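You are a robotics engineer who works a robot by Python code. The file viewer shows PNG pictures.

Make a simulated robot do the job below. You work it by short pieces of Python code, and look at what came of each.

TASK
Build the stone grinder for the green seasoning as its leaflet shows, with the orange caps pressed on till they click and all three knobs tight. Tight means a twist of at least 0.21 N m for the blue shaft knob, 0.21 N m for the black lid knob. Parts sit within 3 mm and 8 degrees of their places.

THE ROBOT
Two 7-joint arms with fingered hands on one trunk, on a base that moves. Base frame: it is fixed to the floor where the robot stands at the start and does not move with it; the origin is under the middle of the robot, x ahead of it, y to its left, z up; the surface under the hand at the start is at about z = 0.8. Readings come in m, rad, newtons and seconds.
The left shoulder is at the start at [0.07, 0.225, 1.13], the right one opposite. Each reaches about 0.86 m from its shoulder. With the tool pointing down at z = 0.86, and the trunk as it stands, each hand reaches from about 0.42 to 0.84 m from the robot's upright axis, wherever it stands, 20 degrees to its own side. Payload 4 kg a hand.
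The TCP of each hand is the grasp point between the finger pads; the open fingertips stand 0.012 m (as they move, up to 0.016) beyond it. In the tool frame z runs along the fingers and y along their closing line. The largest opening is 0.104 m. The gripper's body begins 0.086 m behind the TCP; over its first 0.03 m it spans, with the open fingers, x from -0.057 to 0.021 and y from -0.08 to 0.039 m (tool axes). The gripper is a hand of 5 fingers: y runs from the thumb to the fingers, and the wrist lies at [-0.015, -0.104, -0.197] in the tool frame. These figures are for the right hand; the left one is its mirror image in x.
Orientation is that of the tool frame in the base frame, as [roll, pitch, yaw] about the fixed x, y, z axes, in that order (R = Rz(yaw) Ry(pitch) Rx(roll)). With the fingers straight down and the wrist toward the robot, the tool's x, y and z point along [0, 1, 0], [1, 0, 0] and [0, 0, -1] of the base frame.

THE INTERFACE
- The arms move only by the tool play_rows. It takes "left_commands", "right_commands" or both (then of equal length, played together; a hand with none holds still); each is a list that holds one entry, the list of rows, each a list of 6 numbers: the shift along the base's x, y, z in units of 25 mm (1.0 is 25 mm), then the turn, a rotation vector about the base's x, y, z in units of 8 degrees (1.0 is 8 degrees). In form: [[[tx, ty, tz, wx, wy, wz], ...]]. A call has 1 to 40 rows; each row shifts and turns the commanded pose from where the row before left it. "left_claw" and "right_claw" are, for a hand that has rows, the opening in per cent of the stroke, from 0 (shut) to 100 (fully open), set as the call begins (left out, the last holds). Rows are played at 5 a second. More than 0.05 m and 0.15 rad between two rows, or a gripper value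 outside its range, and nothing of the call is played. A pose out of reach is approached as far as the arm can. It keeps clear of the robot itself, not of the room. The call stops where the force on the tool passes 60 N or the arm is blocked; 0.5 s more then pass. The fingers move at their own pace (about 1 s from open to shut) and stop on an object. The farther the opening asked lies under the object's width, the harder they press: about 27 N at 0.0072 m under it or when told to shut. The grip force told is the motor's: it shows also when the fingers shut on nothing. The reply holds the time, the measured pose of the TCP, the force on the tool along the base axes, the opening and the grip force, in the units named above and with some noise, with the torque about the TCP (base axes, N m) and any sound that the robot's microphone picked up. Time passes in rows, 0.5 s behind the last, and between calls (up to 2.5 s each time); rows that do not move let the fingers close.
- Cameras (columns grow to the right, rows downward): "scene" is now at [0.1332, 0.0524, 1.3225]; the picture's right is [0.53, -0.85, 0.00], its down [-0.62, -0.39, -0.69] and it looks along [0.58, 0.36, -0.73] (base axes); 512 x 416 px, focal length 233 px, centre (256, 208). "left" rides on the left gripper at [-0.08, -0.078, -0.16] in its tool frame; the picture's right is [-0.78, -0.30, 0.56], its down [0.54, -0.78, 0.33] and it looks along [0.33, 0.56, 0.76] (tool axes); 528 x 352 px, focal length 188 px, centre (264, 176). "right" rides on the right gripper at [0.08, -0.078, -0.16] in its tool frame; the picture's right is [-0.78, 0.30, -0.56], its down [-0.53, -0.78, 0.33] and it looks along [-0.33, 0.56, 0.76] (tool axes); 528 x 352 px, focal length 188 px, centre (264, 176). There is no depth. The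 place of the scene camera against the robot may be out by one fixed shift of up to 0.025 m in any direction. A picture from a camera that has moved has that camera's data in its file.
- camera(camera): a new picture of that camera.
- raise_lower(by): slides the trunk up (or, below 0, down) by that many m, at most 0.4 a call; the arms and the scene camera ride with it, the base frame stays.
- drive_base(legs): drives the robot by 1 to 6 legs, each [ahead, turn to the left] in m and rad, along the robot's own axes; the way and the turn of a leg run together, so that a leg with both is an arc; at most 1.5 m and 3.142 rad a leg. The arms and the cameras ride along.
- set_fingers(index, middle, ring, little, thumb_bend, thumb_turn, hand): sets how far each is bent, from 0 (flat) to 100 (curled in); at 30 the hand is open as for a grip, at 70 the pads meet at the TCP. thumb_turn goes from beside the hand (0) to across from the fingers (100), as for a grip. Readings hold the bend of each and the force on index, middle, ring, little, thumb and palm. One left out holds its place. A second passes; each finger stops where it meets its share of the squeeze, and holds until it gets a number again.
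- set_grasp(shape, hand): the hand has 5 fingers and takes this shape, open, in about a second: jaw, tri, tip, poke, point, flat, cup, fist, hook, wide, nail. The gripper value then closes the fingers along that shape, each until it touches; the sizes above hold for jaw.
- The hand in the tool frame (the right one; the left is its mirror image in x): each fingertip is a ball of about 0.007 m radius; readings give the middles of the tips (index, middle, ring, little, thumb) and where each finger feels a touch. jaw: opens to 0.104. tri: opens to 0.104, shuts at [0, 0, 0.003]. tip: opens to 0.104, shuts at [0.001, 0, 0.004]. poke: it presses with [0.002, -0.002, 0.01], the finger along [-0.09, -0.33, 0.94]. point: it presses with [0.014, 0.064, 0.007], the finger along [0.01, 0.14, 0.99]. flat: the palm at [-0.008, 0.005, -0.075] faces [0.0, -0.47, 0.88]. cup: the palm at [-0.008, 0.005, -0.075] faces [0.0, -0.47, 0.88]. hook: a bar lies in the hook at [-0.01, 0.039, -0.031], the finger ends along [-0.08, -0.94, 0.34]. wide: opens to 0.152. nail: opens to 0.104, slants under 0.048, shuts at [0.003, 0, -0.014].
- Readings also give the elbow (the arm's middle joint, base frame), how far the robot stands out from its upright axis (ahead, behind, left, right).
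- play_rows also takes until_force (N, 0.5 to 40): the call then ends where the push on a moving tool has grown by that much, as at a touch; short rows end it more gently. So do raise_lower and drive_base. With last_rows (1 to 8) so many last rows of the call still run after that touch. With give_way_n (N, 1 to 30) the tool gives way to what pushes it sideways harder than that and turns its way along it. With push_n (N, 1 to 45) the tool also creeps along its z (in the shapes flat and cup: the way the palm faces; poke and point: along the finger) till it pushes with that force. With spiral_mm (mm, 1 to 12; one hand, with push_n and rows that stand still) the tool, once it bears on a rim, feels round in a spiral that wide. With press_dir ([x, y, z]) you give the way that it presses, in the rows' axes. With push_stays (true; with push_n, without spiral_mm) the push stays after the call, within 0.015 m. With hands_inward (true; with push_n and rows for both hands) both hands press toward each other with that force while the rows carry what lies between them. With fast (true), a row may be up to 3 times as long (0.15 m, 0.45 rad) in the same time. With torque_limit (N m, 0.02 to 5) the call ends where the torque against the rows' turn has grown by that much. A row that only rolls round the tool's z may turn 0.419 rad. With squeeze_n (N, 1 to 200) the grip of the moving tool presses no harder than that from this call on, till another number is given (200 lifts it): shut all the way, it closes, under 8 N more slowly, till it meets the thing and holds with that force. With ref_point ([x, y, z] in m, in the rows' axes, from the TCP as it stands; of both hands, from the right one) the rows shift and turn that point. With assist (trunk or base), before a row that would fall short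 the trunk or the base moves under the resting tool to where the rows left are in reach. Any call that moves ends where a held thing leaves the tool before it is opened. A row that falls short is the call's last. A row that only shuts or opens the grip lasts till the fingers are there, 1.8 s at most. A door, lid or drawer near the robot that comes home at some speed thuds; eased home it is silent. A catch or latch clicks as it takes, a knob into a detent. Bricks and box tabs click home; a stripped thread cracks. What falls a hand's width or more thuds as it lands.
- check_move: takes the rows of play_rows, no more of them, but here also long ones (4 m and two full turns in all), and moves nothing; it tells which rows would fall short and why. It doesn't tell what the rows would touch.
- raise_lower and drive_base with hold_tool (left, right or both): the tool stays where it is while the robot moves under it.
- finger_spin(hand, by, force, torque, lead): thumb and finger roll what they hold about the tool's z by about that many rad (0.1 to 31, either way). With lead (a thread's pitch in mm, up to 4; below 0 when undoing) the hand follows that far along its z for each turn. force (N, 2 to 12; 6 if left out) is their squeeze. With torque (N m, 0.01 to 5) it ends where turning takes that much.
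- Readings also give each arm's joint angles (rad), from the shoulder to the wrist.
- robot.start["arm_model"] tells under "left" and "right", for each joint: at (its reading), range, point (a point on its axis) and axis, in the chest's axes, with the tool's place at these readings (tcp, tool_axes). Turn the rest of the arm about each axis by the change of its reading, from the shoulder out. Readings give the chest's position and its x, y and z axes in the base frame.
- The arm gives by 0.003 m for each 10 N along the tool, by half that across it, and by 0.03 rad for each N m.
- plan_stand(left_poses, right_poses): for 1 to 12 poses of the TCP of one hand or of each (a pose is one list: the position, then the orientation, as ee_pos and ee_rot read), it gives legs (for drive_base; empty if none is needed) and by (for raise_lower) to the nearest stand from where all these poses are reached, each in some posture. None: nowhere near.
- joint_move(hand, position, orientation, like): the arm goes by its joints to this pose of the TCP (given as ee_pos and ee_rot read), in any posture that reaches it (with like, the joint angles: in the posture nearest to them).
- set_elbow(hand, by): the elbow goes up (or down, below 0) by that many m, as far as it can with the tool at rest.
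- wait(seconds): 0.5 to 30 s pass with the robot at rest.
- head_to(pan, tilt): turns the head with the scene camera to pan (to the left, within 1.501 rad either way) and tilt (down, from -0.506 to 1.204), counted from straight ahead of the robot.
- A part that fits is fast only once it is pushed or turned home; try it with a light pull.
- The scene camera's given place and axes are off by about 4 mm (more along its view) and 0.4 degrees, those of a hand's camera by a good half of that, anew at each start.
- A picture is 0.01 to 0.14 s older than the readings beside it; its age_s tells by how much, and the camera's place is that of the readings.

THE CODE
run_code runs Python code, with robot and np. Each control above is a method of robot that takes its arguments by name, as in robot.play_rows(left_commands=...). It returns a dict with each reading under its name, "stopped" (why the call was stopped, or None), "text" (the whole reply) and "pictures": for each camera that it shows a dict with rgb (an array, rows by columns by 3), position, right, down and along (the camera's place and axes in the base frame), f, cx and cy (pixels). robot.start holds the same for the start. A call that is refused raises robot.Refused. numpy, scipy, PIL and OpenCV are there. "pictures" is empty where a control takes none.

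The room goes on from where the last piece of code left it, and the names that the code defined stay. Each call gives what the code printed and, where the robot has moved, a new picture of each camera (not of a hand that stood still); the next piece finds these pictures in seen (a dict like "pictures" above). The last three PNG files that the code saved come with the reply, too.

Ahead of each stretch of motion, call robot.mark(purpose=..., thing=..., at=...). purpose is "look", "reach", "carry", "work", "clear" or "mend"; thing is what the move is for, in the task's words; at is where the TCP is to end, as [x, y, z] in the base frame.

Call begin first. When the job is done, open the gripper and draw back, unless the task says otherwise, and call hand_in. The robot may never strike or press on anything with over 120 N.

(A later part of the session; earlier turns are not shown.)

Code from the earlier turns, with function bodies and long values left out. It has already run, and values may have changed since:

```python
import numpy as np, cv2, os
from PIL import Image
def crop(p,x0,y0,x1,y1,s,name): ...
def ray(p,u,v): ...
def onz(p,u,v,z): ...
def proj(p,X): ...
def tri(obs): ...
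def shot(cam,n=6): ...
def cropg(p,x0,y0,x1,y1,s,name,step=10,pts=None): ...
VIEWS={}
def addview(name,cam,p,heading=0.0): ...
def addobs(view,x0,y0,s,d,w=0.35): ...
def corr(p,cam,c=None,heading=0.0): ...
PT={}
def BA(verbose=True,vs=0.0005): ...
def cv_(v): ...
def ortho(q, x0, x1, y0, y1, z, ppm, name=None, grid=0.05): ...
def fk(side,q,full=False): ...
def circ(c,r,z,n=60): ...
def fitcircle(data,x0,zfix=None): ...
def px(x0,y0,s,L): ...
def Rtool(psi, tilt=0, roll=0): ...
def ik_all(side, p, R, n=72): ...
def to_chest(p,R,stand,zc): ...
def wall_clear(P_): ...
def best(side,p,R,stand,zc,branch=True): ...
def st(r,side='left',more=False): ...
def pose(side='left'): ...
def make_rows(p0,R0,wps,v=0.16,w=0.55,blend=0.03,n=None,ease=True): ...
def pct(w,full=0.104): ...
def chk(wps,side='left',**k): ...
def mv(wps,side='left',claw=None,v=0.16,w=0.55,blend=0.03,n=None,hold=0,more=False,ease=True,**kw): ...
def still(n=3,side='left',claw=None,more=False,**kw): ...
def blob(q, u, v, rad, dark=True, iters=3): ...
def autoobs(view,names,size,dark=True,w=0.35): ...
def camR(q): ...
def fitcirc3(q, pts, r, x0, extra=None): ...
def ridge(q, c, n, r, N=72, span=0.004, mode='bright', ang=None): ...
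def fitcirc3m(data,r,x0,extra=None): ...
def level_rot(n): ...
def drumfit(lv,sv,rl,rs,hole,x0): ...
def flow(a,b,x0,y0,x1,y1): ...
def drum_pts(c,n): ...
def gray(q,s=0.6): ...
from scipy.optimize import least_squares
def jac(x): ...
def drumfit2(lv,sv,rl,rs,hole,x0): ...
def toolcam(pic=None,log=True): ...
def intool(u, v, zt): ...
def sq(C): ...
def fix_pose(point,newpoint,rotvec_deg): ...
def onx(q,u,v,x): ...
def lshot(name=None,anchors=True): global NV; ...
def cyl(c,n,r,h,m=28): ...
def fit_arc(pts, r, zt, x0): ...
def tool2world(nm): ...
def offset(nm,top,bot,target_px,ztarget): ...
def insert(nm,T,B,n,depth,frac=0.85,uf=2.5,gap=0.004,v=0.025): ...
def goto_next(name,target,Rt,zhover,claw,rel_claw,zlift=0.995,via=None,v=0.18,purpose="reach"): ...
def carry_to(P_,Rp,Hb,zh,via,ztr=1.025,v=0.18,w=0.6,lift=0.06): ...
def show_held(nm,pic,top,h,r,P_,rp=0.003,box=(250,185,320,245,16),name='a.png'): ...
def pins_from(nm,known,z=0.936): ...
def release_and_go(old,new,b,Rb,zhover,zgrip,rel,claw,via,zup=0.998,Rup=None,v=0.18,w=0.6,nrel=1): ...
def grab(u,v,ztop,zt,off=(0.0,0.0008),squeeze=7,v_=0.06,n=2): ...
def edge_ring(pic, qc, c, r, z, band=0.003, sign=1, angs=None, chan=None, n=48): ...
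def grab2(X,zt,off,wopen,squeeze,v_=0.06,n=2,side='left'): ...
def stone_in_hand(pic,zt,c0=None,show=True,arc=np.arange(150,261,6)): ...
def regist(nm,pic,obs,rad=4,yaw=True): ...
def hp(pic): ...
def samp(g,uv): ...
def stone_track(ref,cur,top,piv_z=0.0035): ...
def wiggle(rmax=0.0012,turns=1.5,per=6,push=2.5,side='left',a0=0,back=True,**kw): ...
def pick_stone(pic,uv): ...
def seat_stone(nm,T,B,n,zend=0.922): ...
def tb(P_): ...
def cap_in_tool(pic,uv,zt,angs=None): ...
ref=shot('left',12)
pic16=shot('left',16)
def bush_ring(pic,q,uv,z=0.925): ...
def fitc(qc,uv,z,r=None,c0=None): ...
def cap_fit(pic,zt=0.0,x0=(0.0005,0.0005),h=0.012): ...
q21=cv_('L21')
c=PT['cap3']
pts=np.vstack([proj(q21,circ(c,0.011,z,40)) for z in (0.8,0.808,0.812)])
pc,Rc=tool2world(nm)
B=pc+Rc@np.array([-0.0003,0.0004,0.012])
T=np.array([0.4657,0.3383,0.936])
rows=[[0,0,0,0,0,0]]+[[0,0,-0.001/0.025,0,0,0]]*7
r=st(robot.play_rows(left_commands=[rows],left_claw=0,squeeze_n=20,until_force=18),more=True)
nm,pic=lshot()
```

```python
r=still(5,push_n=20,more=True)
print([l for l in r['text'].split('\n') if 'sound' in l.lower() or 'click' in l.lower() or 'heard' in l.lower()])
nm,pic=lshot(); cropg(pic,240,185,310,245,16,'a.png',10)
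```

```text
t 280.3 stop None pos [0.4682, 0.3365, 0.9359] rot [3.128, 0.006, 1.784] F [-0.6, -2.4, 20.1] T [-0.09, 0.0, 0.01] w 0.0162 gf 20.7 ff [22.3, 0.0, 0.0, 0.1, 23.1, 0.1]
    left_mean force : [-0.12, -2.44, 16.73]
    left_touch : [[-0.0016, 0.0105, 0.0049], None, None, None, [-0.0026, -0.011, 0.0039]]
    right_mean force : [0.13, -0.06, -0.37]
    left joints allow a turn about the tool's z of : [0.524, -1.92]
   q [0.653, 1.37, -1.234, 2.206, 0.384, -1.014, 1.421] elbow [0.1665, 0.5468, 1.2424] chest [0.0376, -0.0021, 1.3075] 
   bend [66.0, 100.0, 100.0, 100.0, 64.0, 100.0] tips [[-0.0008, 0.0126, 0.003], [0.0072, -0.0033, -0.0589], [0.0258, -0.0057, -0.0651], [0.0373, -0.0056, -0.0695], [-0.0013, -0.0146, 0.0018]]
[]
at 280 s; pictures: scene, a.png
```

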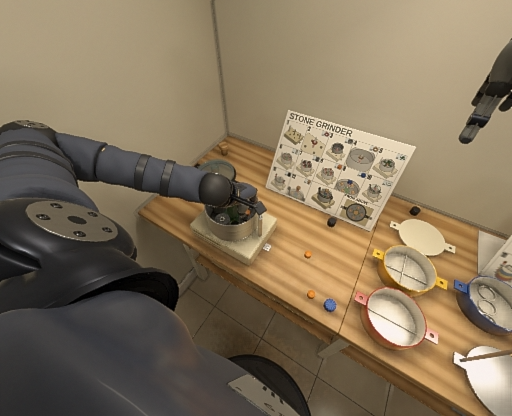

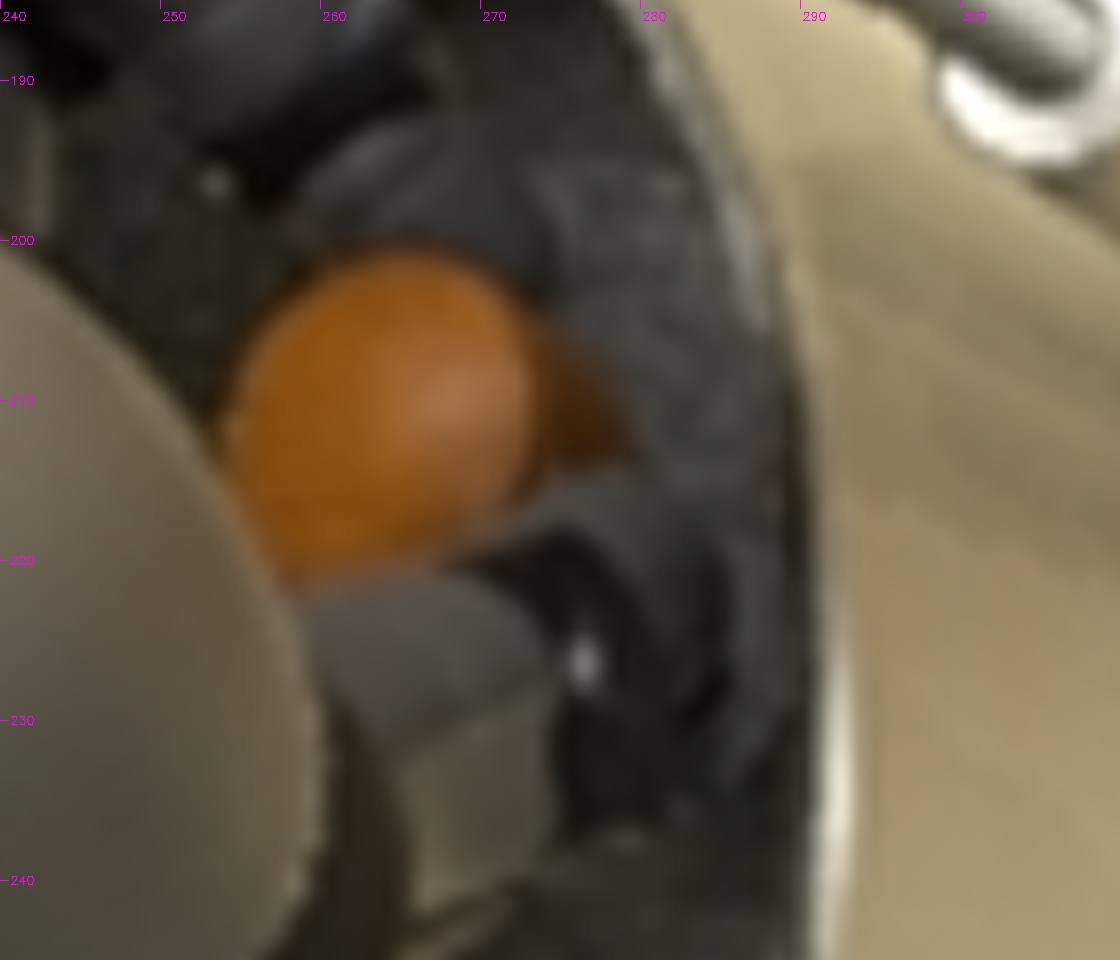

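```python
print(r['text'])
r=still(5,push_n=35,more=True)
nm,pic=lshot(); cropg(pic,240,185,310,245,16,'a.png',10)
```

```text
t: 280.3
left_ee_pos: [0.4682, 0.3365, 0.9359]
left_ee_rot: [3.128, 0.006, 1.784]
left_force: [-0.6, -2.4, 20.1]
left_mean force: [-0.12, -2.44, 16.73]
left_ft_torque: [-0.09, 0.0, 0.01]
left_grip_width: 0.0162
left_gripper_force: 20.7
left_shape: tip
left_bend: [66.0, 100.0, 100.0, 100.0, 64.0, 100.0]
left_finger forces: [22.3, 0.0, 0.0, 0.1, 23.1, 0.1]
left_fingertips: [[-0.0008, 0.0126, 0.003], [0.0072, -0.0033, -0.0589], [0.0258, -0.0057, -0.0651], [0.0373, -0.0056, -0.0695], [-0.0013, -0.0146, 0.0018]]
left_touch: [[-0.0016, 0.0105, 0.0049], -, -, -, [-0.0026, -0.011, 0.0039]]
left_joint angles: [0.653, 1.37, -1.234, 2.206, 0.384, -1.014, 1.421]
left_elbow: [0.1665, 0.5468, 1.2424]
right_ee_pos: [0.5875, 0.0006, 1.316]
right_ee_rot: [3.14, -0.002, 1.57]
right_force: [0.6, -0.1, 1.0]
right_mean force: [0.13, -0.06, -0.37]
right_ft_torque: [0.01, 0.02, 0.01]
right_grip_width: 0.1037
right_gripper_force: 0.0
right_shape: jaw
right_bend: [30.0, 30.0, 30.0, 30.0, 30.0, 97.0]
right_finger forces: [0.0, 0.0, 0.0, 0.0, 0.1, 0.0]
right_fingertips: [[0.0058, 0.0581, 0.0038], [-0.0115, 0.0589, 0.0039], [-0.0278, 0.0597, -0.0006], [-0.0433, 0.0566, -0.0191], [-0.0002, -0.0593, 0.0024]]
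right_joint angles: [1.833, 0.267, -1.258, 1.588, -1.944, 1.768, -1.916]
right_elbow: [0.4223, -0.2951, 1.3958]
left joints allow a turn about the tool's z of: [0.524, -1.92]
trunk travel left (down, up): [-0.801, 0.139]
robot x, y, heading: [0.0384, -0.0012, 0.001]
stands out: [0.624, 0.27, 0.613, 0.365]
chest position: [0.0376, -0.0021, 1.3075]
chest axes: [[1.0, 0.0002, 0.0016], [-0.0002, 1.0, 0.0016], [-0.0016, -0.0016, 1.0]]
head pan, tilt: [0.698, 0.901]
t 281.5 stop None pos [0.4683, 0.336, 0.9358] rot [3.122, 0.007, 1.784] F [-3.4, -0.8, 36.2] T [-0.11, 0.12, 0.02] w 0.0163 gf 20.1 ff [26.1, 0.0, 0.0, 0.1, 33.4, 0.0]
    left_mean force : [-2.19, -0.67, 31.64]
    left_touch : [[-0.0007, 0.0106, 0.008], None, None, None, [-0.0019, -0.0124, 0.0071]]
    right_mean force : [-0.03, -0.23, 0.46]
    left joints allow a turn about the tool's z of : [0.524, -1.92]
   q [0.648, 1.365, -1.232, 2.199, 0.377, -1.009, 1.424] elbow [0.1684, 0.5463, 1.2441] chest [0.0358, -0.0031, 1.3066] 
   bend [66.0, 100.0, 100.0, 100.0, 64.0, 100.0] tips [[-0.0008, 0.0126, 0.003], [0.0072, -0.0033, -0.0589], [0.0258, -0.0057, -0.0651], [0.0373, -0.0056, -0.0695], [-0.0015, -0.0134, 0.0022]]
at 282 s; pictures: scene, a.png
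```

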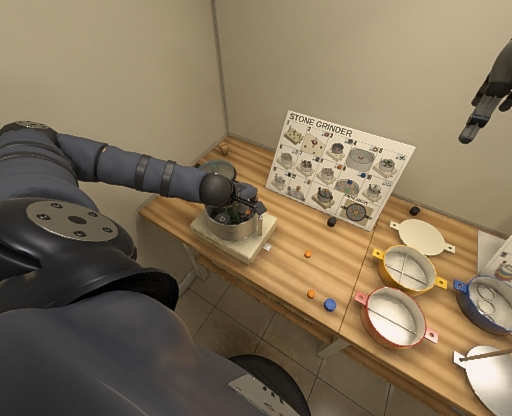

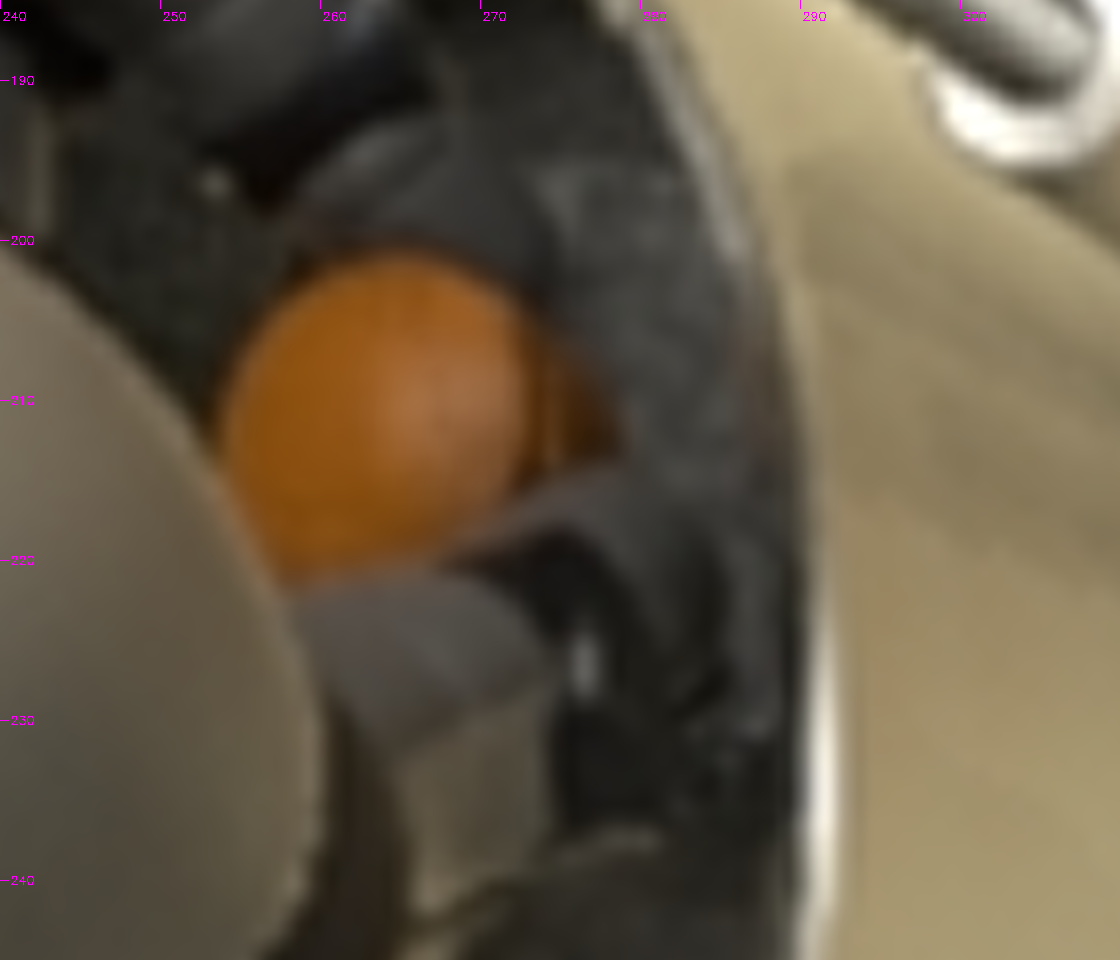

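```python
rows=[[0,0,0.008/0.025,0,0,0],[0,0,0.011/0.025,0,0,0],[0,0,0.011/0.025,0,0,0],[0,0,0.006/0.025,0,0,0]]
r=st(robot.play_rows(left_commands=[rows],left_claw=pct(0.028)),more=True)
nm,pic=lshot(); pic16=shot('left',12); cropg(pic16,240,185,310,245,16,'a.png',10)
ps=shot('scene',8); cropg(ps,215,185,275,235,18,'b.png',10)
```

```text
t 282.8 stop None pos [0.4665, 0.3381, 0.9532] rot [3.139, 0.004, 1.785] F [0.9, 0.2, 0.6] T [-0.02, 0.02, 0.04] w 0.0274 gf 0.0 ff [0.0, 0.1, 0.0, 0.0, 0.1, 0.0]
    left joints allow a turn about the tool's z of : [0.698, -1.745]
   q [0.675, 1.401, -1.204, 2.246, 0.454, -1.042, 1.384] elbow [0.1624, 0.5472, 1.2531] chest [0.0406, 0.0013, 1.3059] 
   bend [59.0, 97.0, 100.0, 100.0, 59.0, 100.0] tips [[0.0002, 0.0199, 0.0048], [0.0083, -0.0053, -0.0523], [0.025, -0.0059, -0.0624], [0.0378, -0.0074, -0.0669], [-0.0013, -0.0211, 0.0028]]
at 283 s; pictures: scene, right, left, a.png, b.png
```

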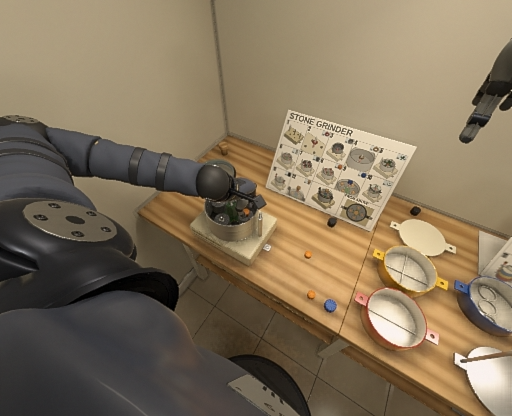

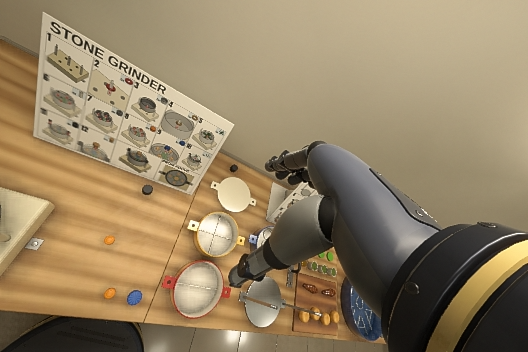

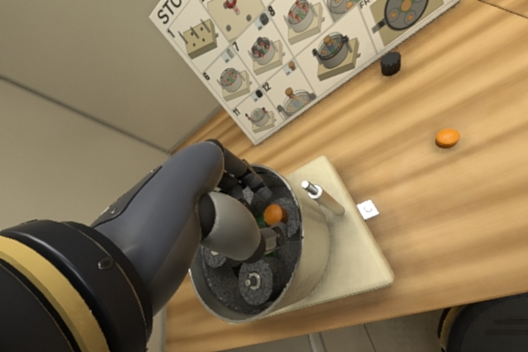

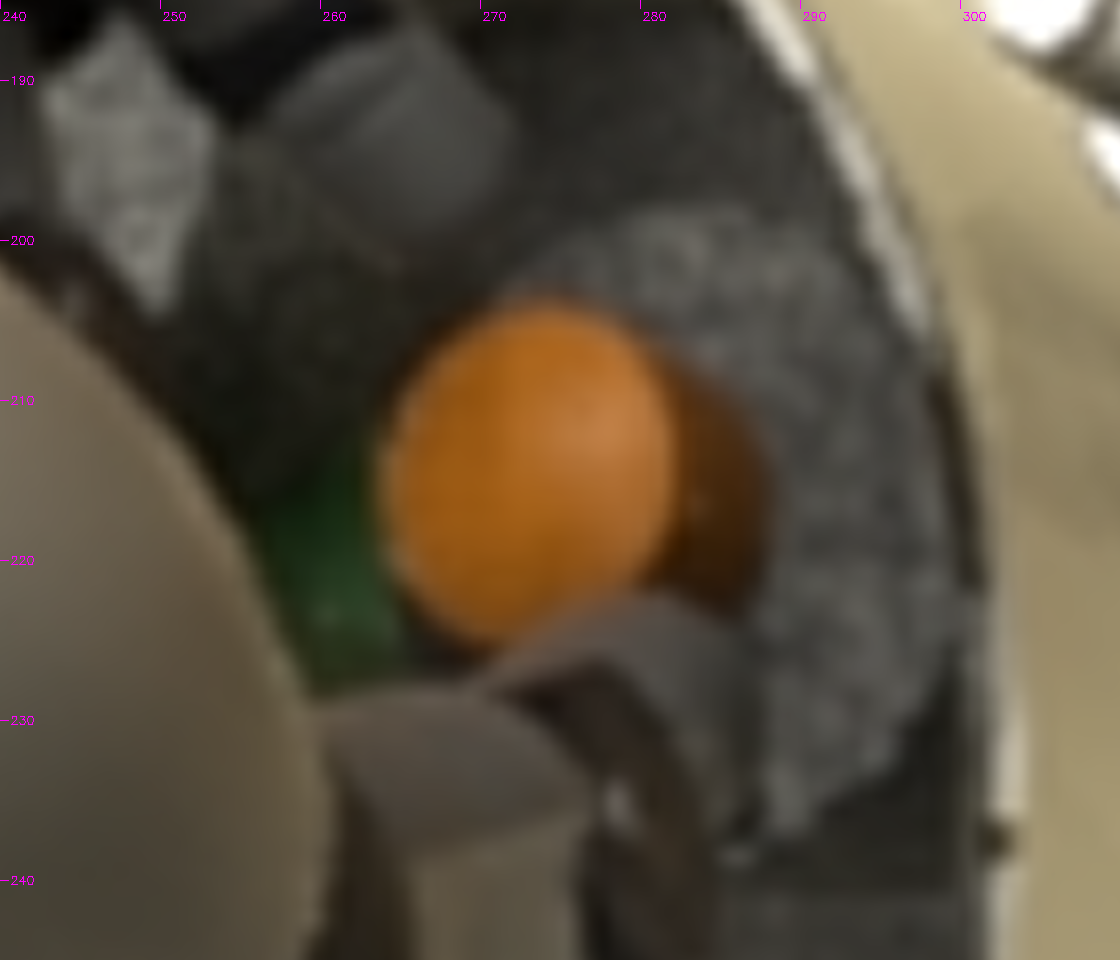

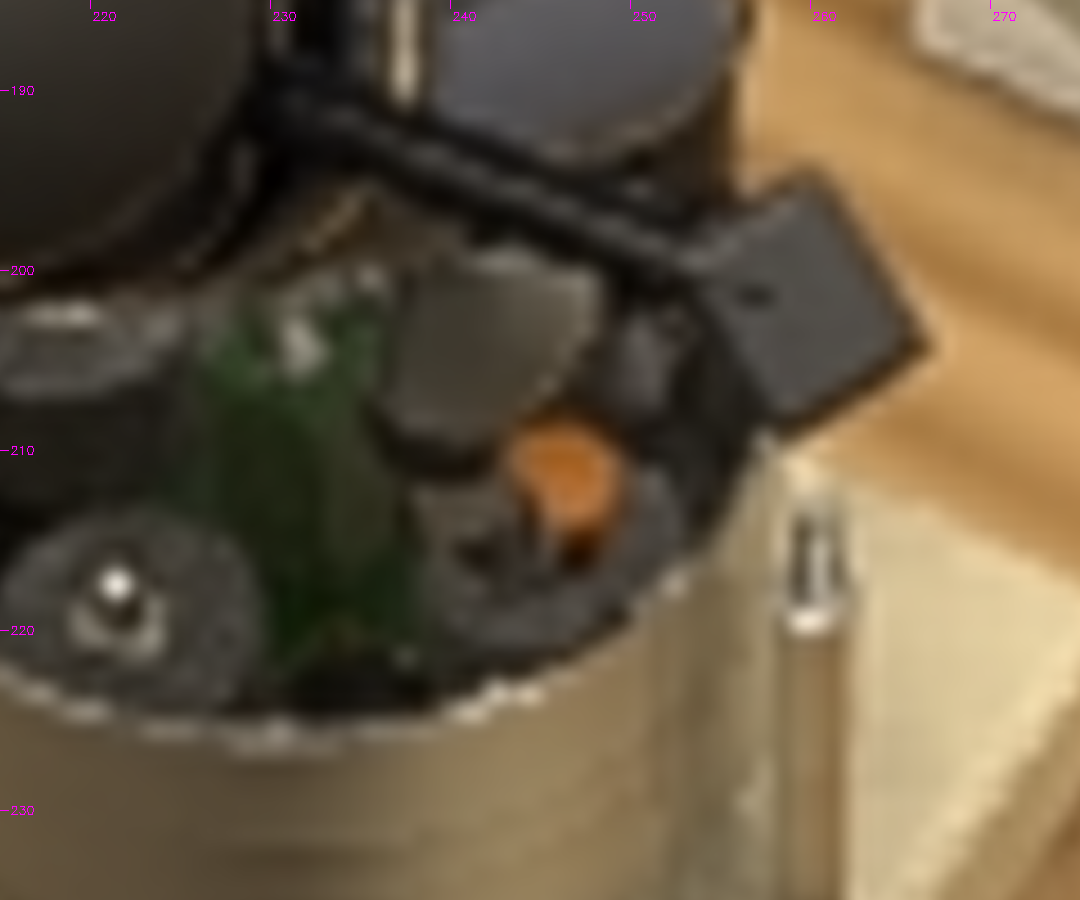

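```python
for zt in (0.010,0.012,0.014): c0,o=cap_in_tool(pic16,(273,214.6),zt,angs=np.arange(-40,220,7))
p,R=pose()
r=st(robot.play_rows(left_commands=[[[0,0,0.004/0.025,0,0,0],[0]*6]],left_claw=0,squeeze_n=12),more=True)
r=st(robot.play_rows(left_commands=[[[0,0,-0.002/0.025,0,0,0]]*6],until_force=3),more=True)
nm,pic=lshot(); cropg(pic,240,185,310,245,16,'a.png',10)
```

```text
cap [ 0.0004 -0.0012  0.011 ] 0.35 38
cap [ 0.0013 -0.0003  0.0111] 0.35 38
cap [0.0023 0.0005 0.0113] 0.34 38
t 283.7 stop None pos [0.4667, 0.3381, 0.9575] rot [3.139, 0.004, 1.783] F [-0.4, -0.6, -0.2] T [0.0, -0.01, 0.0] w 0.003 gf 0.0 ff [0.0, 0.0, 0.1, 0.0, 0.1, 0.0]
    left joints allow a turn about the tool's z of : [0.698, -1.745]
   q [0.681, 1.407, -1.197, 2.251, 0.466, -1.045, 1.377] elbow [0.1615, 0.5487, 1.2531] chest [0.0406, 0.0017, 1.306] 
   bend [67.0, 93.0, 95.0, 96.0, 67.0, 100.0] tips [[-0.0022, 0.0077, 0.0046], [0.0089, -0.0041, -0.0474], [0.0241, -0.0069, -0.055], [0.0363, -0.0099, -0.0619], [-0.0003, -0.012, 0.0034]]
t 284.9 stop stopped in row 3 (left hand): the force on the tool changed by as much as was asked; the commanded pose now lies on the row's line, as far along as the tool got pos [0.4674, 0.3392, 0.9552] rot [3.138, 0.004, 1.785] F [0.5, 0.4, 2.8] T [-0.02, -0.01, 0.01] w 0.0 gf 5.1 ff [0.0, 0.0, 0.0, 0.0, 0.0, 0.0]
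    left joints allow a turn about the tool's z of : [0.698, -1.745]
    stopped in row 3 (left hand) : the force on the tool changed by as much as was asked; the commanded pose now lies on the row's line, as far along as the tool got
   q [0.679, 1.403, -1.197, 2.248, 0.463, -1.044, 1.379] elbow [0.1624, 0.5464, 1.2534] chest [0.0405, 0.0014, 1.3059] 
   bend [70.0, 97.0, 98.0, 99.0, 70.0, 100.0] tips [[-0.0028, 0.0023, 0.0045], [0.0089, -0.004, -0.0531], [0.0254, -0.0066, -0.0599], [0.0368, -0.0075, -0.0664], [-0.0002, -0.0071, 0.0033]]
at 285 s; pictures: scene, left, a.png
```

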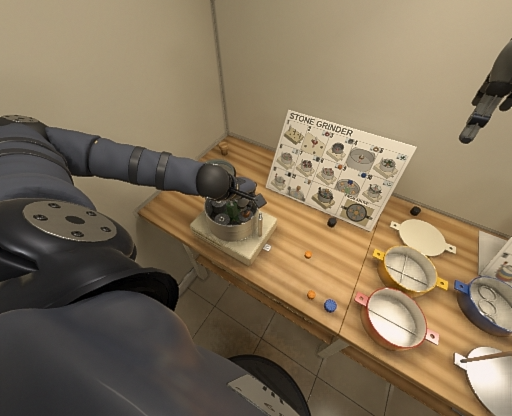

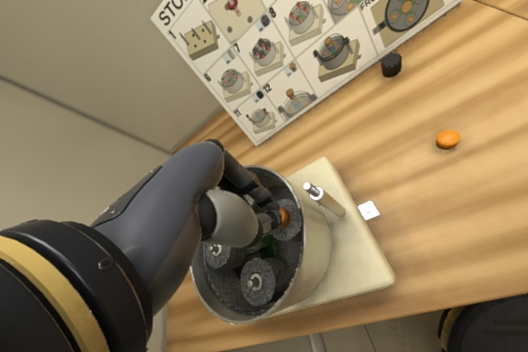

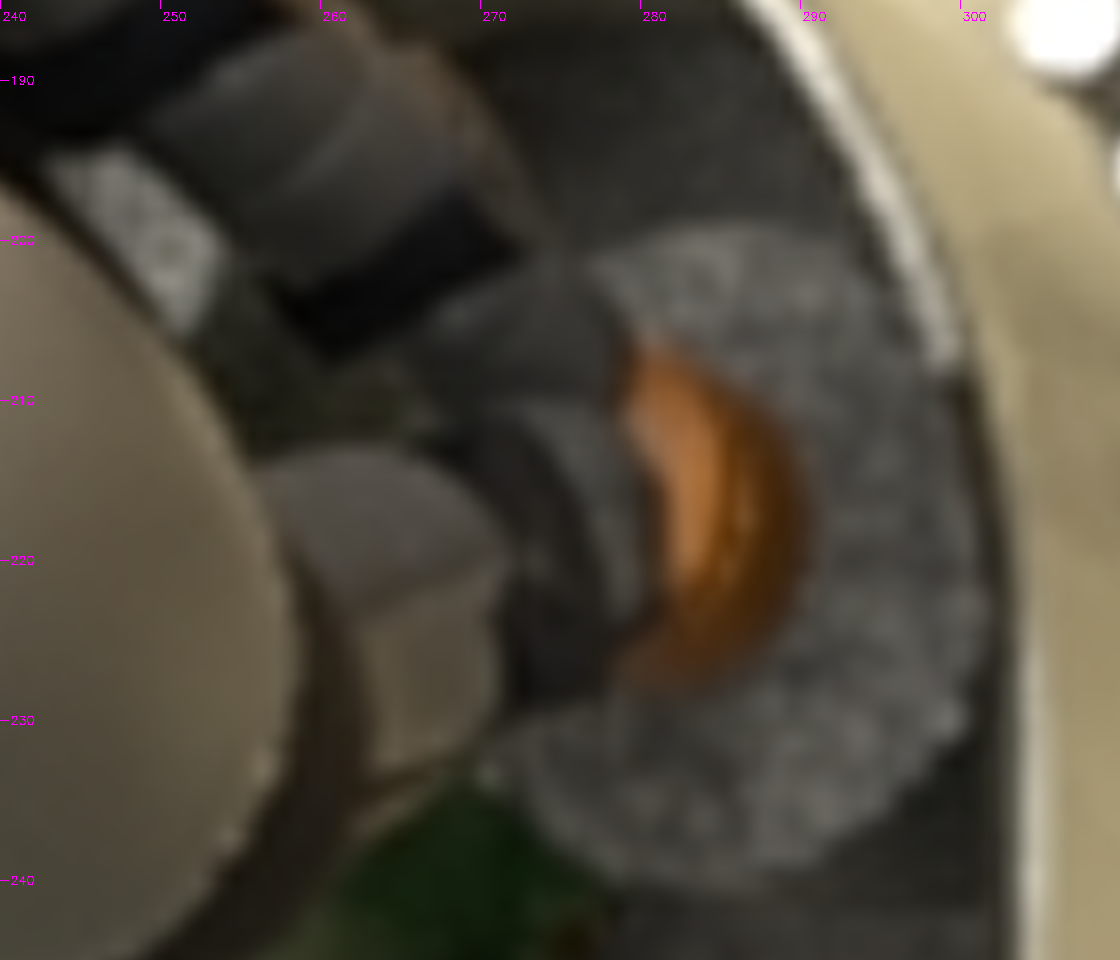

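```python
r=still(7,push_n=30,more=True)
nm,pic=lshot(); cropg(pic,240,185,310,245,16,'a.png',10)
```

```text
t 286.4 stop None pos [0.4682, 0.3382, 0.9546] rot [3.124, 0.002, 1.784] F [-1.7, 2.2, 29.4] T [0.07, 0.15, 0.03] w 0.0 gf 4.9 ff [14.8, 0.0, 0.1, 0.0, 21.4, 0.1]
    left_mean force : [-1.65, 1.51, 22.29]
    left_touch : [[0.0004, 0.0037, 0.0092], None, None, None, [0.0014, -0.0085, 0.0102]]
    right_mean force : [0.19, -0.03, -0.01]
    left joints allow a turn about the tool's z of : [0.524, -1.745]
    heard : snap
   q [0.667, 1.393, -1.197, 2.236, 0.435, -1.037, 1.389] elbow [0.1641, 0.5466, 1.2486] chest [0.0359, -0.0022, 1.3056] 
   bend [70.0, 97.0, 98.0, 99.0, 70.0, 100.0] tips [[-0.002, 0.0038, 0.0042], [0.0089, -0.004, -0.0531], [0.0254, -0.0066, -0.0599], [0.0368, -0.0075, -0.0664], [-0.0002, -0.0071, 0.0033]]
at 286 s; pictures: scene, right, a.png
```

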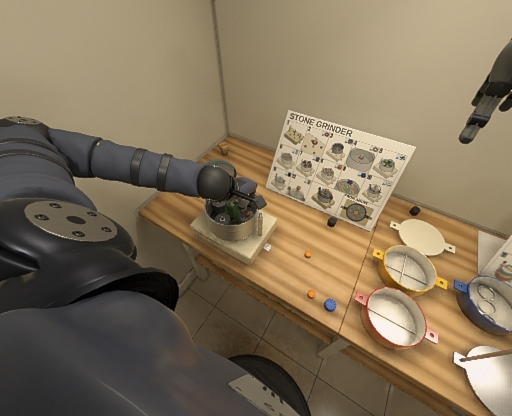

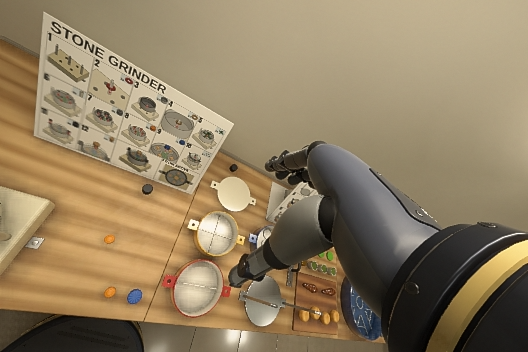

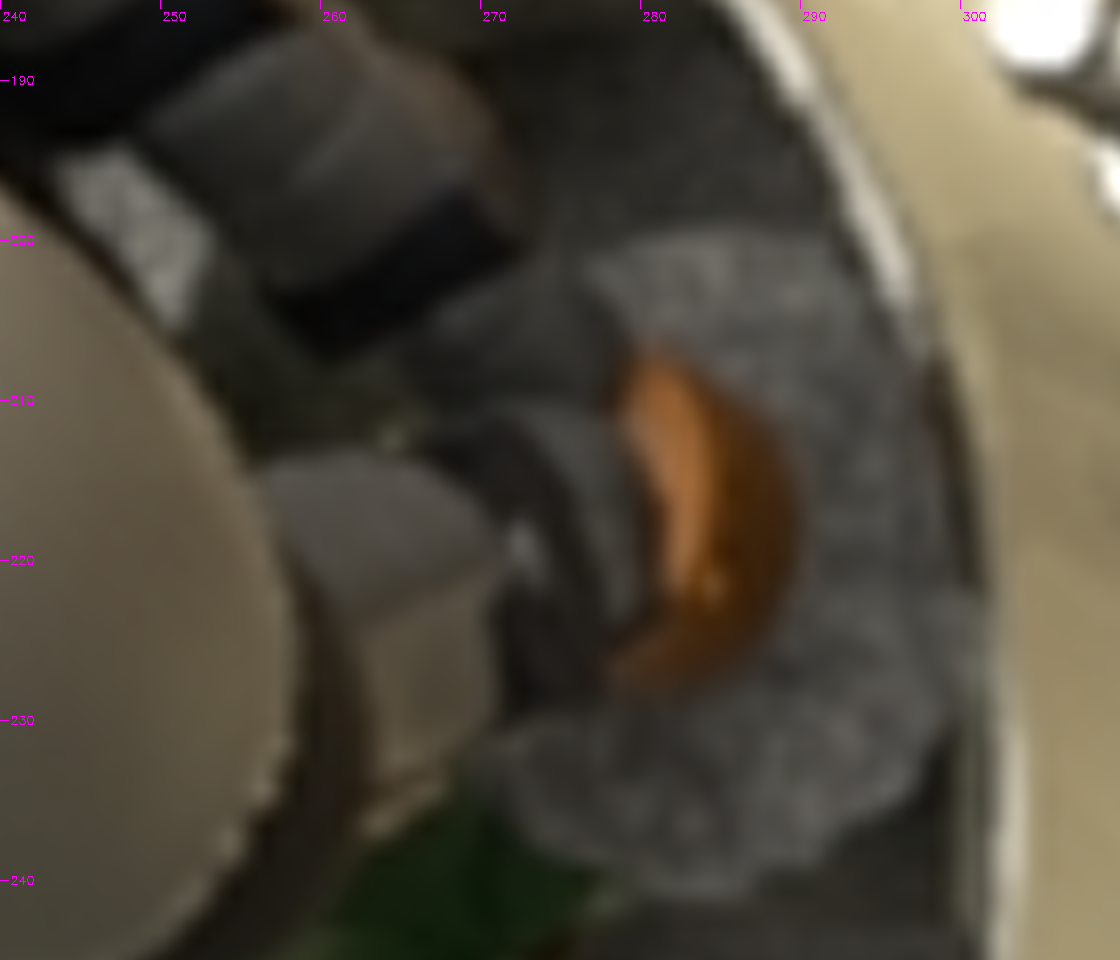

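```python
r=st(robot.play_rows(left_commands=[[[0,0,0.009/0.025,0,0,0],[0,0,0.008/0.025,0,0,0]]]))
p,R=pose()
r=mv([(p+[0,0,0.0005],None),([p[0],p[1],0.9425],None)],v=0.04,ease=False,blend=0.001,claw=pct(0.031),n=3)
r=still(2,claw=0,squeeze_n=10,more=True)
z0=pose()[0][2]
r=st(robot.play_rows(left_commands=[[[0,0,0.001/0.025,0,0,0]]*5],until_force=3),more=True)
nm,pic=lshot(); cropg(pic,240,185,310,245,16,'a.png',10)
```

```text
t 287.3 stop None pos [0.4665, 0.3391, 0.9551] rot [3.136, 0.006, 1.783] F [0.1, -0.4, 1.2] T [0.0, 0.01, 0.0] w 0.0 gf 5.0 ff [0.0, 0.0, 0.0, 0.1, 0.0, 0.1]
    left joints allow a turn about the tool's z of : [0.698, -1.745]
t 288.3 stop None pos [0.4668, 0.337, 0.9423] rot [3.138, 0.006, 1.783] F [0.1, -0.3, 0.5] T [-0.02, 0.02, 0.02] w 0.0329 gf 0.1 ff [0.1, 0.0, 0.0, 0.0, 0.0, 0.1]
    left joints allow a turn about the tool's z of : [0.698, -1.745]
   err mm [ 0.3 -2.1 -0.2] deg [-0.02  0.11 -0.  ]
t 290.0 stop None pos [0.4673, 0.3367, 0.9428] rot [3.136, 0.006, 1.783] F [0.5, -1.7, 1.1] T [0.02, -0.01, 0.01] w 0.0148 gf 5.4 ff [4.9, 0.1, 0.0, 0.0, 5.0, 0.1]
    left_mean force : [0.1, -0.12, 0.27]
    left_touch : [[0.0006, 0.0088, 0.0039], None, None, None, [0.0018, -0.0112, 0.0028]]
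    right_mean force : [-0.27, -0.25, -0.06]
    left joints allow a turn about the tool's z of : [0.698, -1.745]
   q [0.646, 1.386, -1.203, 2.227, 0.419, -1.026, 1.401] elbow [0.1631, 0.5471, 1.2453] chest [0.0396, -0.0001, 1.306] 
   bend [64.0, 97.0, 99.0, 100.0, 63.0, 100.0] tips [[-0.0018, 0.0141, 0.0037], [0.0086, -0.0032, -0.0533], [0.0255, -0.0068, -0.0609], [0.0365, -0.0084, -0.0668], [-0.0002, -0.0175, 0.0034]]
t 291.2 stop stopped in row 4 (left hand): the force on the tool changed by as much as was asked; the commanded pose now lies on the row's line, as far along as the tool got pos [0.4669, 0.3372, 0.9442] rot [3.137, 0.007, 1.784] F [0.1, -0.7, -0.7] T [-0.01, -0.04, 0.01] w 0.0155 gf 7.1 ff [6.7, 0.1, 0.1, 0.0, 6.8, 0.1]
    left_touch : [[-0.0001, 0.0089, 0.0037], None, None, None, [0.0008, -0.0124, 0.0029]]
    left joints allow a turn about the tool's z of : [0.698, -1.745]
    stopped in row 4 (left hand) : the force on the tool changed by as much as was asked; the commanded pose now lies on the row's line, as far along as the tool got
   q [0.646, 1.386, -1.201, 2.229, 0.419, -1.028, 1.401] elbow [0.1631, 0.5471, 1.2453] chest [0.0396, -0.0, 1.306] 
   bend [64.0, 100.0, 100.0, 100.0, 63.0, 100.0] tips [[-0.0004, 0.0129, 0.0036], [0.0085, -0.0017, -0.0592], [0.0251, -0.0046, -0.0661], [0.0369, -0.0061, -0.0709], [-0.001, -0.0166, 0.003]]
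at 291 s; pictures: scene, right, left, a.png
```

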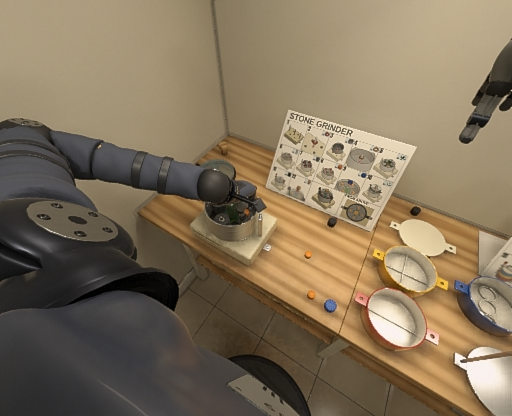

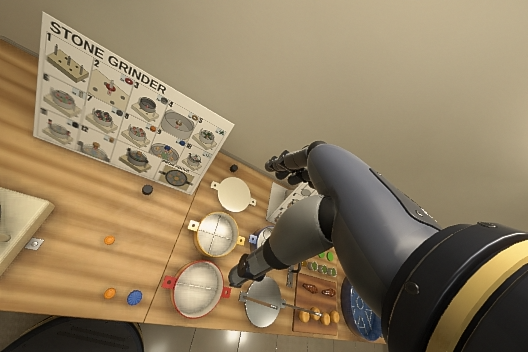

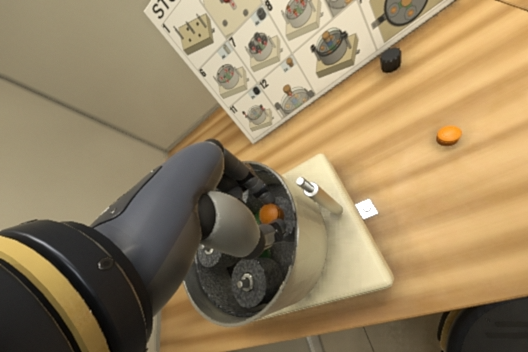

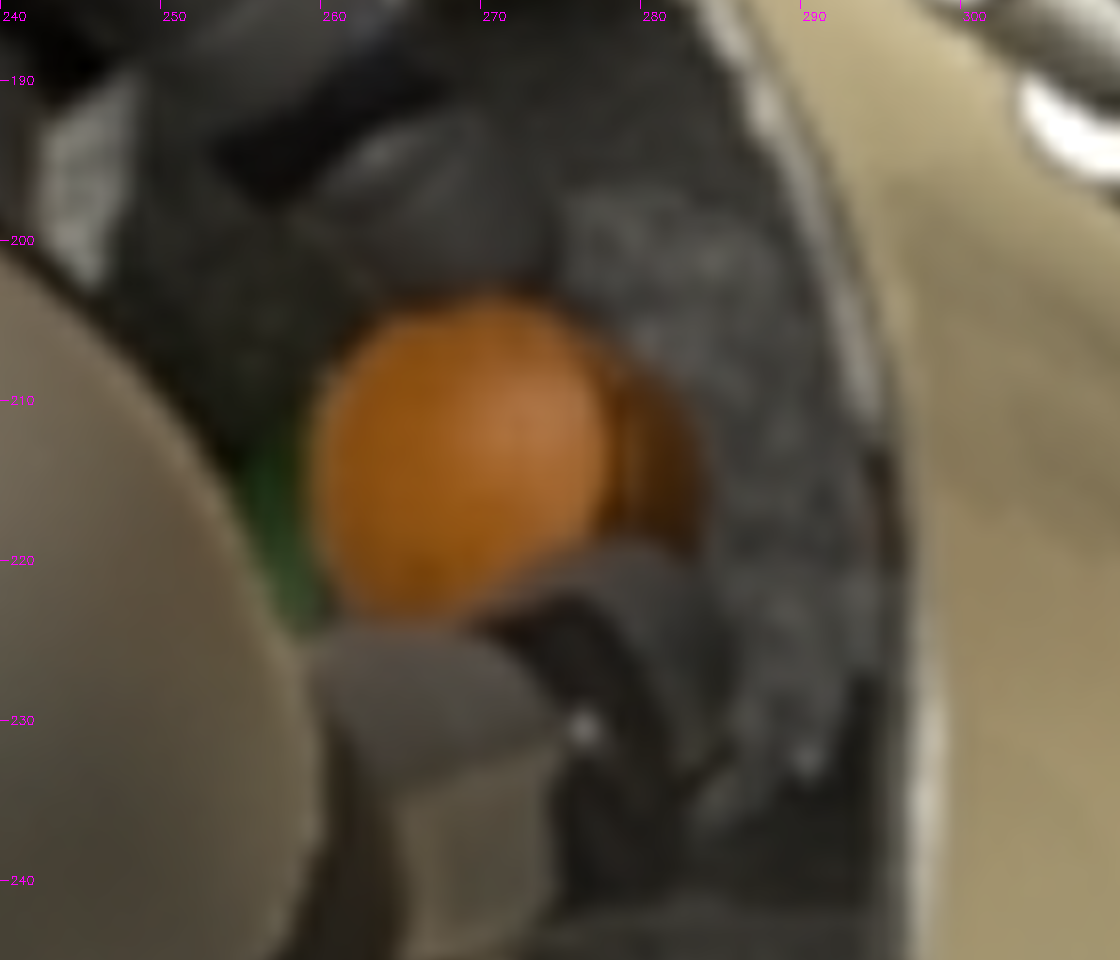

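```python
from scipy.ndimage import label as lab_
def orange(pic):
    g=pic['rgb'].astype(float); hsv=cv2.cvtColor(pic['rgb'],cv2.COLOR_RGB2HSV).astype(float)
    return (hsv[...,0]>=9)&(hsv[...,0]<=18)&(hsv[...,1]>185)&(hsv[...,2]>110)
det=[]
for k,V in VIEWS.items():
    q=cv_(k); m=orange(V['p']); L,nn=lab_(m)
    for i in range(1,nn+1):
        ys,xs=np.nonzero(L==i)
        if len(ys)<3: continue
        o,d=ray(q,xs.mean()+.5,ys.mean()+.5)
        if d[2]>-0.05: continue
        W=onz(q,xs.mean()+.5,ys.mean()+.5,0.81); dist=np.linalg.norm(W-q['position']); size=np.sqrt(len(ys))*dist/q['f']
        if min(np.linalg.norm(W[:2]-PT[c][:2]) for c in ('cap1','cap2','cap3'))<0.02: continue
        det.append((k,int(xs.mean()),int(ys.mean()),len(ys),W[0],W[1],size))
print(len(det))
tiles=[]
for k,x,y,nn,X,Y,s in det:
    if s<0.008: continue
    print(k,x,y,nn,round(X,3),round(Y,3),round(s,3))
```

```text
367
s0 379 223 10 0.673 -0.039 0.01
s0 390 236 186 0.642 -0.073 0.043
s0 432 253 8 0.644 -0.174 0.009
s0 425 254 8 0.629 -0.159 0.009
s0 379 282 10 0.491 -0.077 0.009
s0 417 315 10 0.457 -0.16 0.009
l0 483 32 24 0.709 -0.069 0.021
l0 516 41 301 0.637 -0.074 0.073
r0 173 73 17 0.952 0.265 0.016
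r0 225 222 62 0.627 -0.078 0.022
r0 341 313 44 0.54 -0.583 0.029
r0 352 313 32 0.555 -0.644 0.026
r0 363 317 40 0.556 -0.709 0.031
r0 373 318 25 0.569 -0.77 0.026
s1 425 112 19 0.92 -1.519 0.033
s1 289 164 4 0.809 -0.534 0.008
s1 301 172 5 0.739 -0.543 0.009
s1 52 186 8 1.067 0.316 0.014
s1 347 191 8 0.568 -0.619 0.011
s1 342 199 34 0.542 -0.574 0.021
s1 218 219 23 0.642 -0.169 0.015
s1 185 231 119 0.637 -0.066 0.034
s1 240 265 15 0.457 -0.164 0.01
s2 395 257 144 0.634 -0.075 0.043
s2 423 276 14 0.625 -0.157 0.014
s2 383 311 39 0.46 -0.106 0.02
l1 483 32 24 0.711 -0.071 0.021
l1 514 43 319 0.636 -0.072 0.075
l1 497 161 7 0.425 0.137 0.009
r1 205 224 7 0.635 -0.065 0.009
r1 212 238 12 0.606 -0.105 0.012
r1 309 305 27 0.538 -0.577 0.025
r1 320 304 17 0.555 -0.636 0.021
r1 339 307 28 0.576 -0.757 0.03
r1 328 305 3 0.567 -0.683 0.009
r1 330 309 24 0.555 -0.701 0.026
l2 425 4 592 0.637 -0.062 0.052
l2 198 6 23 1.497 0.372 0.03
l2 505 15 49 0.553 -0.088 0.014
s3 395 257 141 0.635 -0.074 0.042
s3 423 276 15 0.623 -0.157 0.014
s3 383 311 36 0.459 -0.106 0.019
s3 410 329 7 0.46 -0.173 0.009
s4 395 257 143 0.634 -0.075 0.043
s4 423 276 15 0.624 -0.157 0.014
s4 383 311 51 0.46 -0.105 0.023
s4 410 329 8 0.46 -0.172 0.009
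s7 395 257 140 0.634 -0.074 0.042
s7 423 277 15 0.624 -0.157 0.014
s7 383 312 39 0.458 -0.106 0.02
s8 395 257 144 0.634 -0.075 0.043
s8 456 273 6 0.694 -0.226 0.009
s8 424 276 14 0.625 -0.159 0.014
s8 384 313 40 0.456 -0.108 0.02
s8 410 329 7 0.46 -0.173 0.009
s9 395 257 145 0.634 -0.075 0.043
s9 424 277 13 0.625 -0.159 0.013
s9 383 310 36 0.461 -0.103 0.019
s10 395 257 147 0.634 -0.075 0.043
s10 423 277 18 0.623 -0.157 0.015
s10 383 312 40 0.459 -0.106 0.02
s10 410 329 7 0.461 -0.172 0.009
s11 395 257 146 0.634 -0.075 0.043
s11 455 273 5 0.694 -0.225 0.009
s11 425 277 19 0.626 -0.16 0.016
s11 383 311 41 0.46 -0.104 0.02
s12 395 257 149 0.634 -0.075 0.044
s12 424 276 16 0.627 -0.159 0.014
s12 383 311 39 0.46 -0.104 0.02
s13 395 257 145 0.635 -0.075 0.043
s13 455 273 5 0.694 -0.225 0.009
s13 424 277 17 0.626 -0.16 0.015
s13 383 311 41 0.46 -0.104 0.02
s14 395 257 146 0.634 -0.075 0.043
s14 423 277 18 0.622 -0.157 0.015
s14 383 311 43 0.46 -0.104 0.021
s14 410 330 8 0.459 -0.172 0.009
s15 395 257 149 0.634 -0.075 0.043
s15 421 277 6 0.618 -0.152 0.009
s15 424 278 6 0.621 -0.159 0.009
s15 383 311 40 0.459 -0.105 0.02
s15 410 330 8 0.459 -0.172 0.009
s16 395 257 150 0.633 -0.075 0.044
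s16 424 277 15 0.624 -0.159 0.014
s16 383 311 42 0.459 -0.105 0.021
s16 410 330 10 0.459 -0.171 0.01
s17 395 257 140 0.634 -0.075 0.042
s17 424 276 13 0.626 -0.16 0.013
s17 434 276 5 0.645 -0.18 0.008
s17 383 311 42 0.458 -0.106 0.021
s17 409 329 8 0.457 -0.17 0.009
l23 330 6 693 0.647 -0.068 0.051
l23 521 19 43 0.457 -0.118 0.009
l23 122 31 25 3.346 1.15 0.085
l25 328 6 607 0.648 -0.066 0.047
l25 121 31 27 3.503 1.212 0.093
l25 276 208 60 0.429 0.116 0.008
s18 395 257 140 0.634 -0.075 0.042
s18 424 276 16 0.625 -0.16 0.014
s18 383 311 42 0.459 -0.106 0.021
s18 393 321 8 0.452 -0.134 0.009
l31 410 20 78 0.974 0.122 0.027
s20 377 296 128 0.628 -0.078 0.036
r2 126 149 9 0.866 0.249 0.011
r2 181 269 6 0.634 -0.06 0.008
r2 315 346 29 0.565 -0.636 0.027
r2 337 348 18 0.582 -0.759 0.024
r2 304 346 7 0.555 -0.582 0.013
r2 327 348 17 0.569 -0.7 0.022
r2 324 349 4 0.564 -0.682 0.011
s21 386 273 118 0.631 -0.077 0.039
s21 411 291 15 0.622 -0.155 0.014
l38 324 4 33 1.079 0.142 0.023
s22 385 272 121 0.632 -0.076 0.039
s22 410 291 15 0.619 -0.151 0.014
L1 196 2 49 1.523 0.432 0.041
L1 517 16 210 0.658 -0.05 0.025
L5 360 79 1248 0.632 -0.085 0.055
L5 430 93 59 0.556 -0.09 0.011
L5 454 117 117 0.526 -0.073 0.014
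L5 97 152 45 1.57 0.586 0.044
L8 328 80 25 0.456 -0.106 0.008
L8 233 131 436 0.633 -0.097 0.04
L8 256 111 19 0.58 -0.115 0.008
L9 220 121 577 0.639 -0.098 0.046
L9 245 99 49 0.58 -0.118 0.013
L9 258 103 33 0.556 -0.092 0.01
L10 175 15 5 0.928 -1.572 0.025
L10 221 15 3 0.553 -0.736 0.012
L10 228 22 7 0.534 -0.601 0.016
L10 225 26 5 0.549 -0.595 0.013
L10 241 86 19 0.571 -0.12 0.016
L10 229 103 114 0.632 -0.093 0.039
L10 214 121 34 0.708 -0.069 0.021
L10 494 130 36 0.249 0.363 0.013
L11 217 10 6 0.551 -0.746 0.016
L11 175 18 4 0.941 -1.611 0.023
L11 230 75 25 0.576 -0.139 0.018
L11 218 93 176 0.638 -0.11 0.048
L11 516 115 40 0.269 0.382 0.011
L11 205 114 46 0.709 -0.074 0.024
L12 204 43 9 0.722 -0.514 0.012
L12 217 133 95 0.634 -0.128 0.02
L13 236 0 3 0.559 -0.737 0.011
L13 230 2 5 0.6 -0.781 0.015
L13 241 9 7 0.537 -0.614 0.016
L13 233 11 4 0.585 -0.668 0.013
L13 238 14 8 0.555 -0.596 0.017
L13 240 88 24 0.567 -0.111 0.018
L13 225 101 162 0.636 -0.104 0.048
L13 213 120 5 0.696 -0.053 0.008
L14 236 1 3 0.543 -0.623 0.01
L14 234 7 10 0.559 -0.597 0.019
L14 231 79 34 0.573 -0.115 0.021
L14 215 96 247 0.647 -0.097 0.058
L14 519 153 36 0.191 0.358 0.01
L15 441 49 41 0.464 -0.095 0.01
L15 339 88 120 0.566 -0.11 0.018
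L15 301 120 635 0.626 -0.084 0.039
L15 379 95 74 0.529 -0.071 0.013
L15 257 149 36 0.707 -0.067 0.01
L16 446 10 65 0.46 -0.1 0.012
L16 327 63 223 0.567 -0.118 0.023
L16 287 102 965 0.627 -0.09 0.045
L16 238 137 56 0.712 -0.073 0.012
L17 246 3 5 0.53 -0.603 0.013
L17 244 8 5 0.547 -0.59 0.013
L17 255 76 30 0.567 -0.112 0.02
L17 240 91 173 0.631 -0.093 0.048
L17 224 109 34 0.708 -0.07 0.021
L17 516 142 38 0.245 0.357 0.013
L18 252 65 37 0.565 -0.112 0.021
L18 236 82 172 0.634 -0.096 0.047
L18 219 101 38 0.709 -0.072 0.022
L19 250 65 40 0.57 -0.12 0.023
L19 235 82 179 0.634 -0.099 0.048
L19 219 101 42 0.71 -0.074 0.023
L20 240 55 33 0.576 -0.13 0.02
L20 227 73 229 0.635 -0.103 0.053
L20 211 94 44 0.708 -0.07 0.023
L21 382 17 61 0.46 -0.098 0.015
L21 305 59 132 0.565 -0.116 0.022
L21 275 90 593 0.627 -0.091 0.046
L21 238 121 67 0.71 -0.073 0.016
L22 179 10 4 0.938 -1.59 0.023
L22 220 20 7 0.555 -0.728 0.017
L22 217 31 4 0.582 -0.655 0.013
L22 228 102 24 0.574 -0.116 0.018
L22 215 116 147 0.637 -0.096 0.046
L22 199 131 5 0.725 -0.087 0.009
L22 480 156 21 0.178 0.349 0.009
L23 209 6 7 0.557 -0.744 0.018
L23 214 13 7 0.536 -0.617 0.016
L23 211 18 8 0.554 -0.598 0.017
L23 213 87 36 0.574 -0.119 0.022
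L23 200 103 227 0.643 -0.101 0.056
L23 189 121 17 0.697 -0.059 0.015
L23 491 143 41 0.199 0.367 0.01
L23 100 199 3 1.409 -0.072 0.011
L24 483 16 41 0.679 -0.042 0.011
L24 175 53 75 1.416 0.334 0.042
L28 300 13 24 1.1 0.184 0.02
L28 517 15 38 0.671 -0.039 0.017
L33 268 211 266 0.527 0.435 0.034
L34 264 210 196 0.515 0.421 0.026
L35 261 210 186 0.518 0.424 0.026
L36 261 210 178 0.518 0.423 0.025
L37 260 210 183 0.52 0.422 0.025
L38 271 214 189 0.51 0.415 0.026
L41 266 213 171 0.511 0.419 0.024
at 291 s; pictures: none, as the robot has not moved
```

```python
obs=[('s1',425.5,112.5),('L10',175.5,15.7),('L11',175.5,18.5),('L22',179.5,10.5)]
tl=[]
for k,u,v in obs:
    tl.append(cropg(VIEWS[k]['p'],int(u)-30,max(0,int(v)-20),int(u)+30,max(0,int(v)-20)+50,11,None,10))
Image.fromarray(np.vstack([np.hstack(tl[:2]),np.hstack(tl[2:])])).save('a.png')
A=np.zeros((3,3));b=np.zeros(3)
for k,u,v in obs:
    o,d=ray(cv_(k),u,v); d=d/np.linalg.norm(d); M=np.eye(3)-np.outer(d,d); A+=M; b+=M@o; print(k,o)
print(np.linalg.solve(A,b))
cropg(VIEWS['s1']['p'],0,0,512,416,2.5,'b.png',50)
```

```text
s1 [ 0.1378 -0.0523  1.3286]
L10 [0.4257 0.4662 1.1453]
L11 [0.4197 0.4742 1.0797]
L22 [0.3178 0.4411 1.1497]
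[ 0.9059 -1.4835  0.8287]
at 291 s; pictures: a.png, b.png
```

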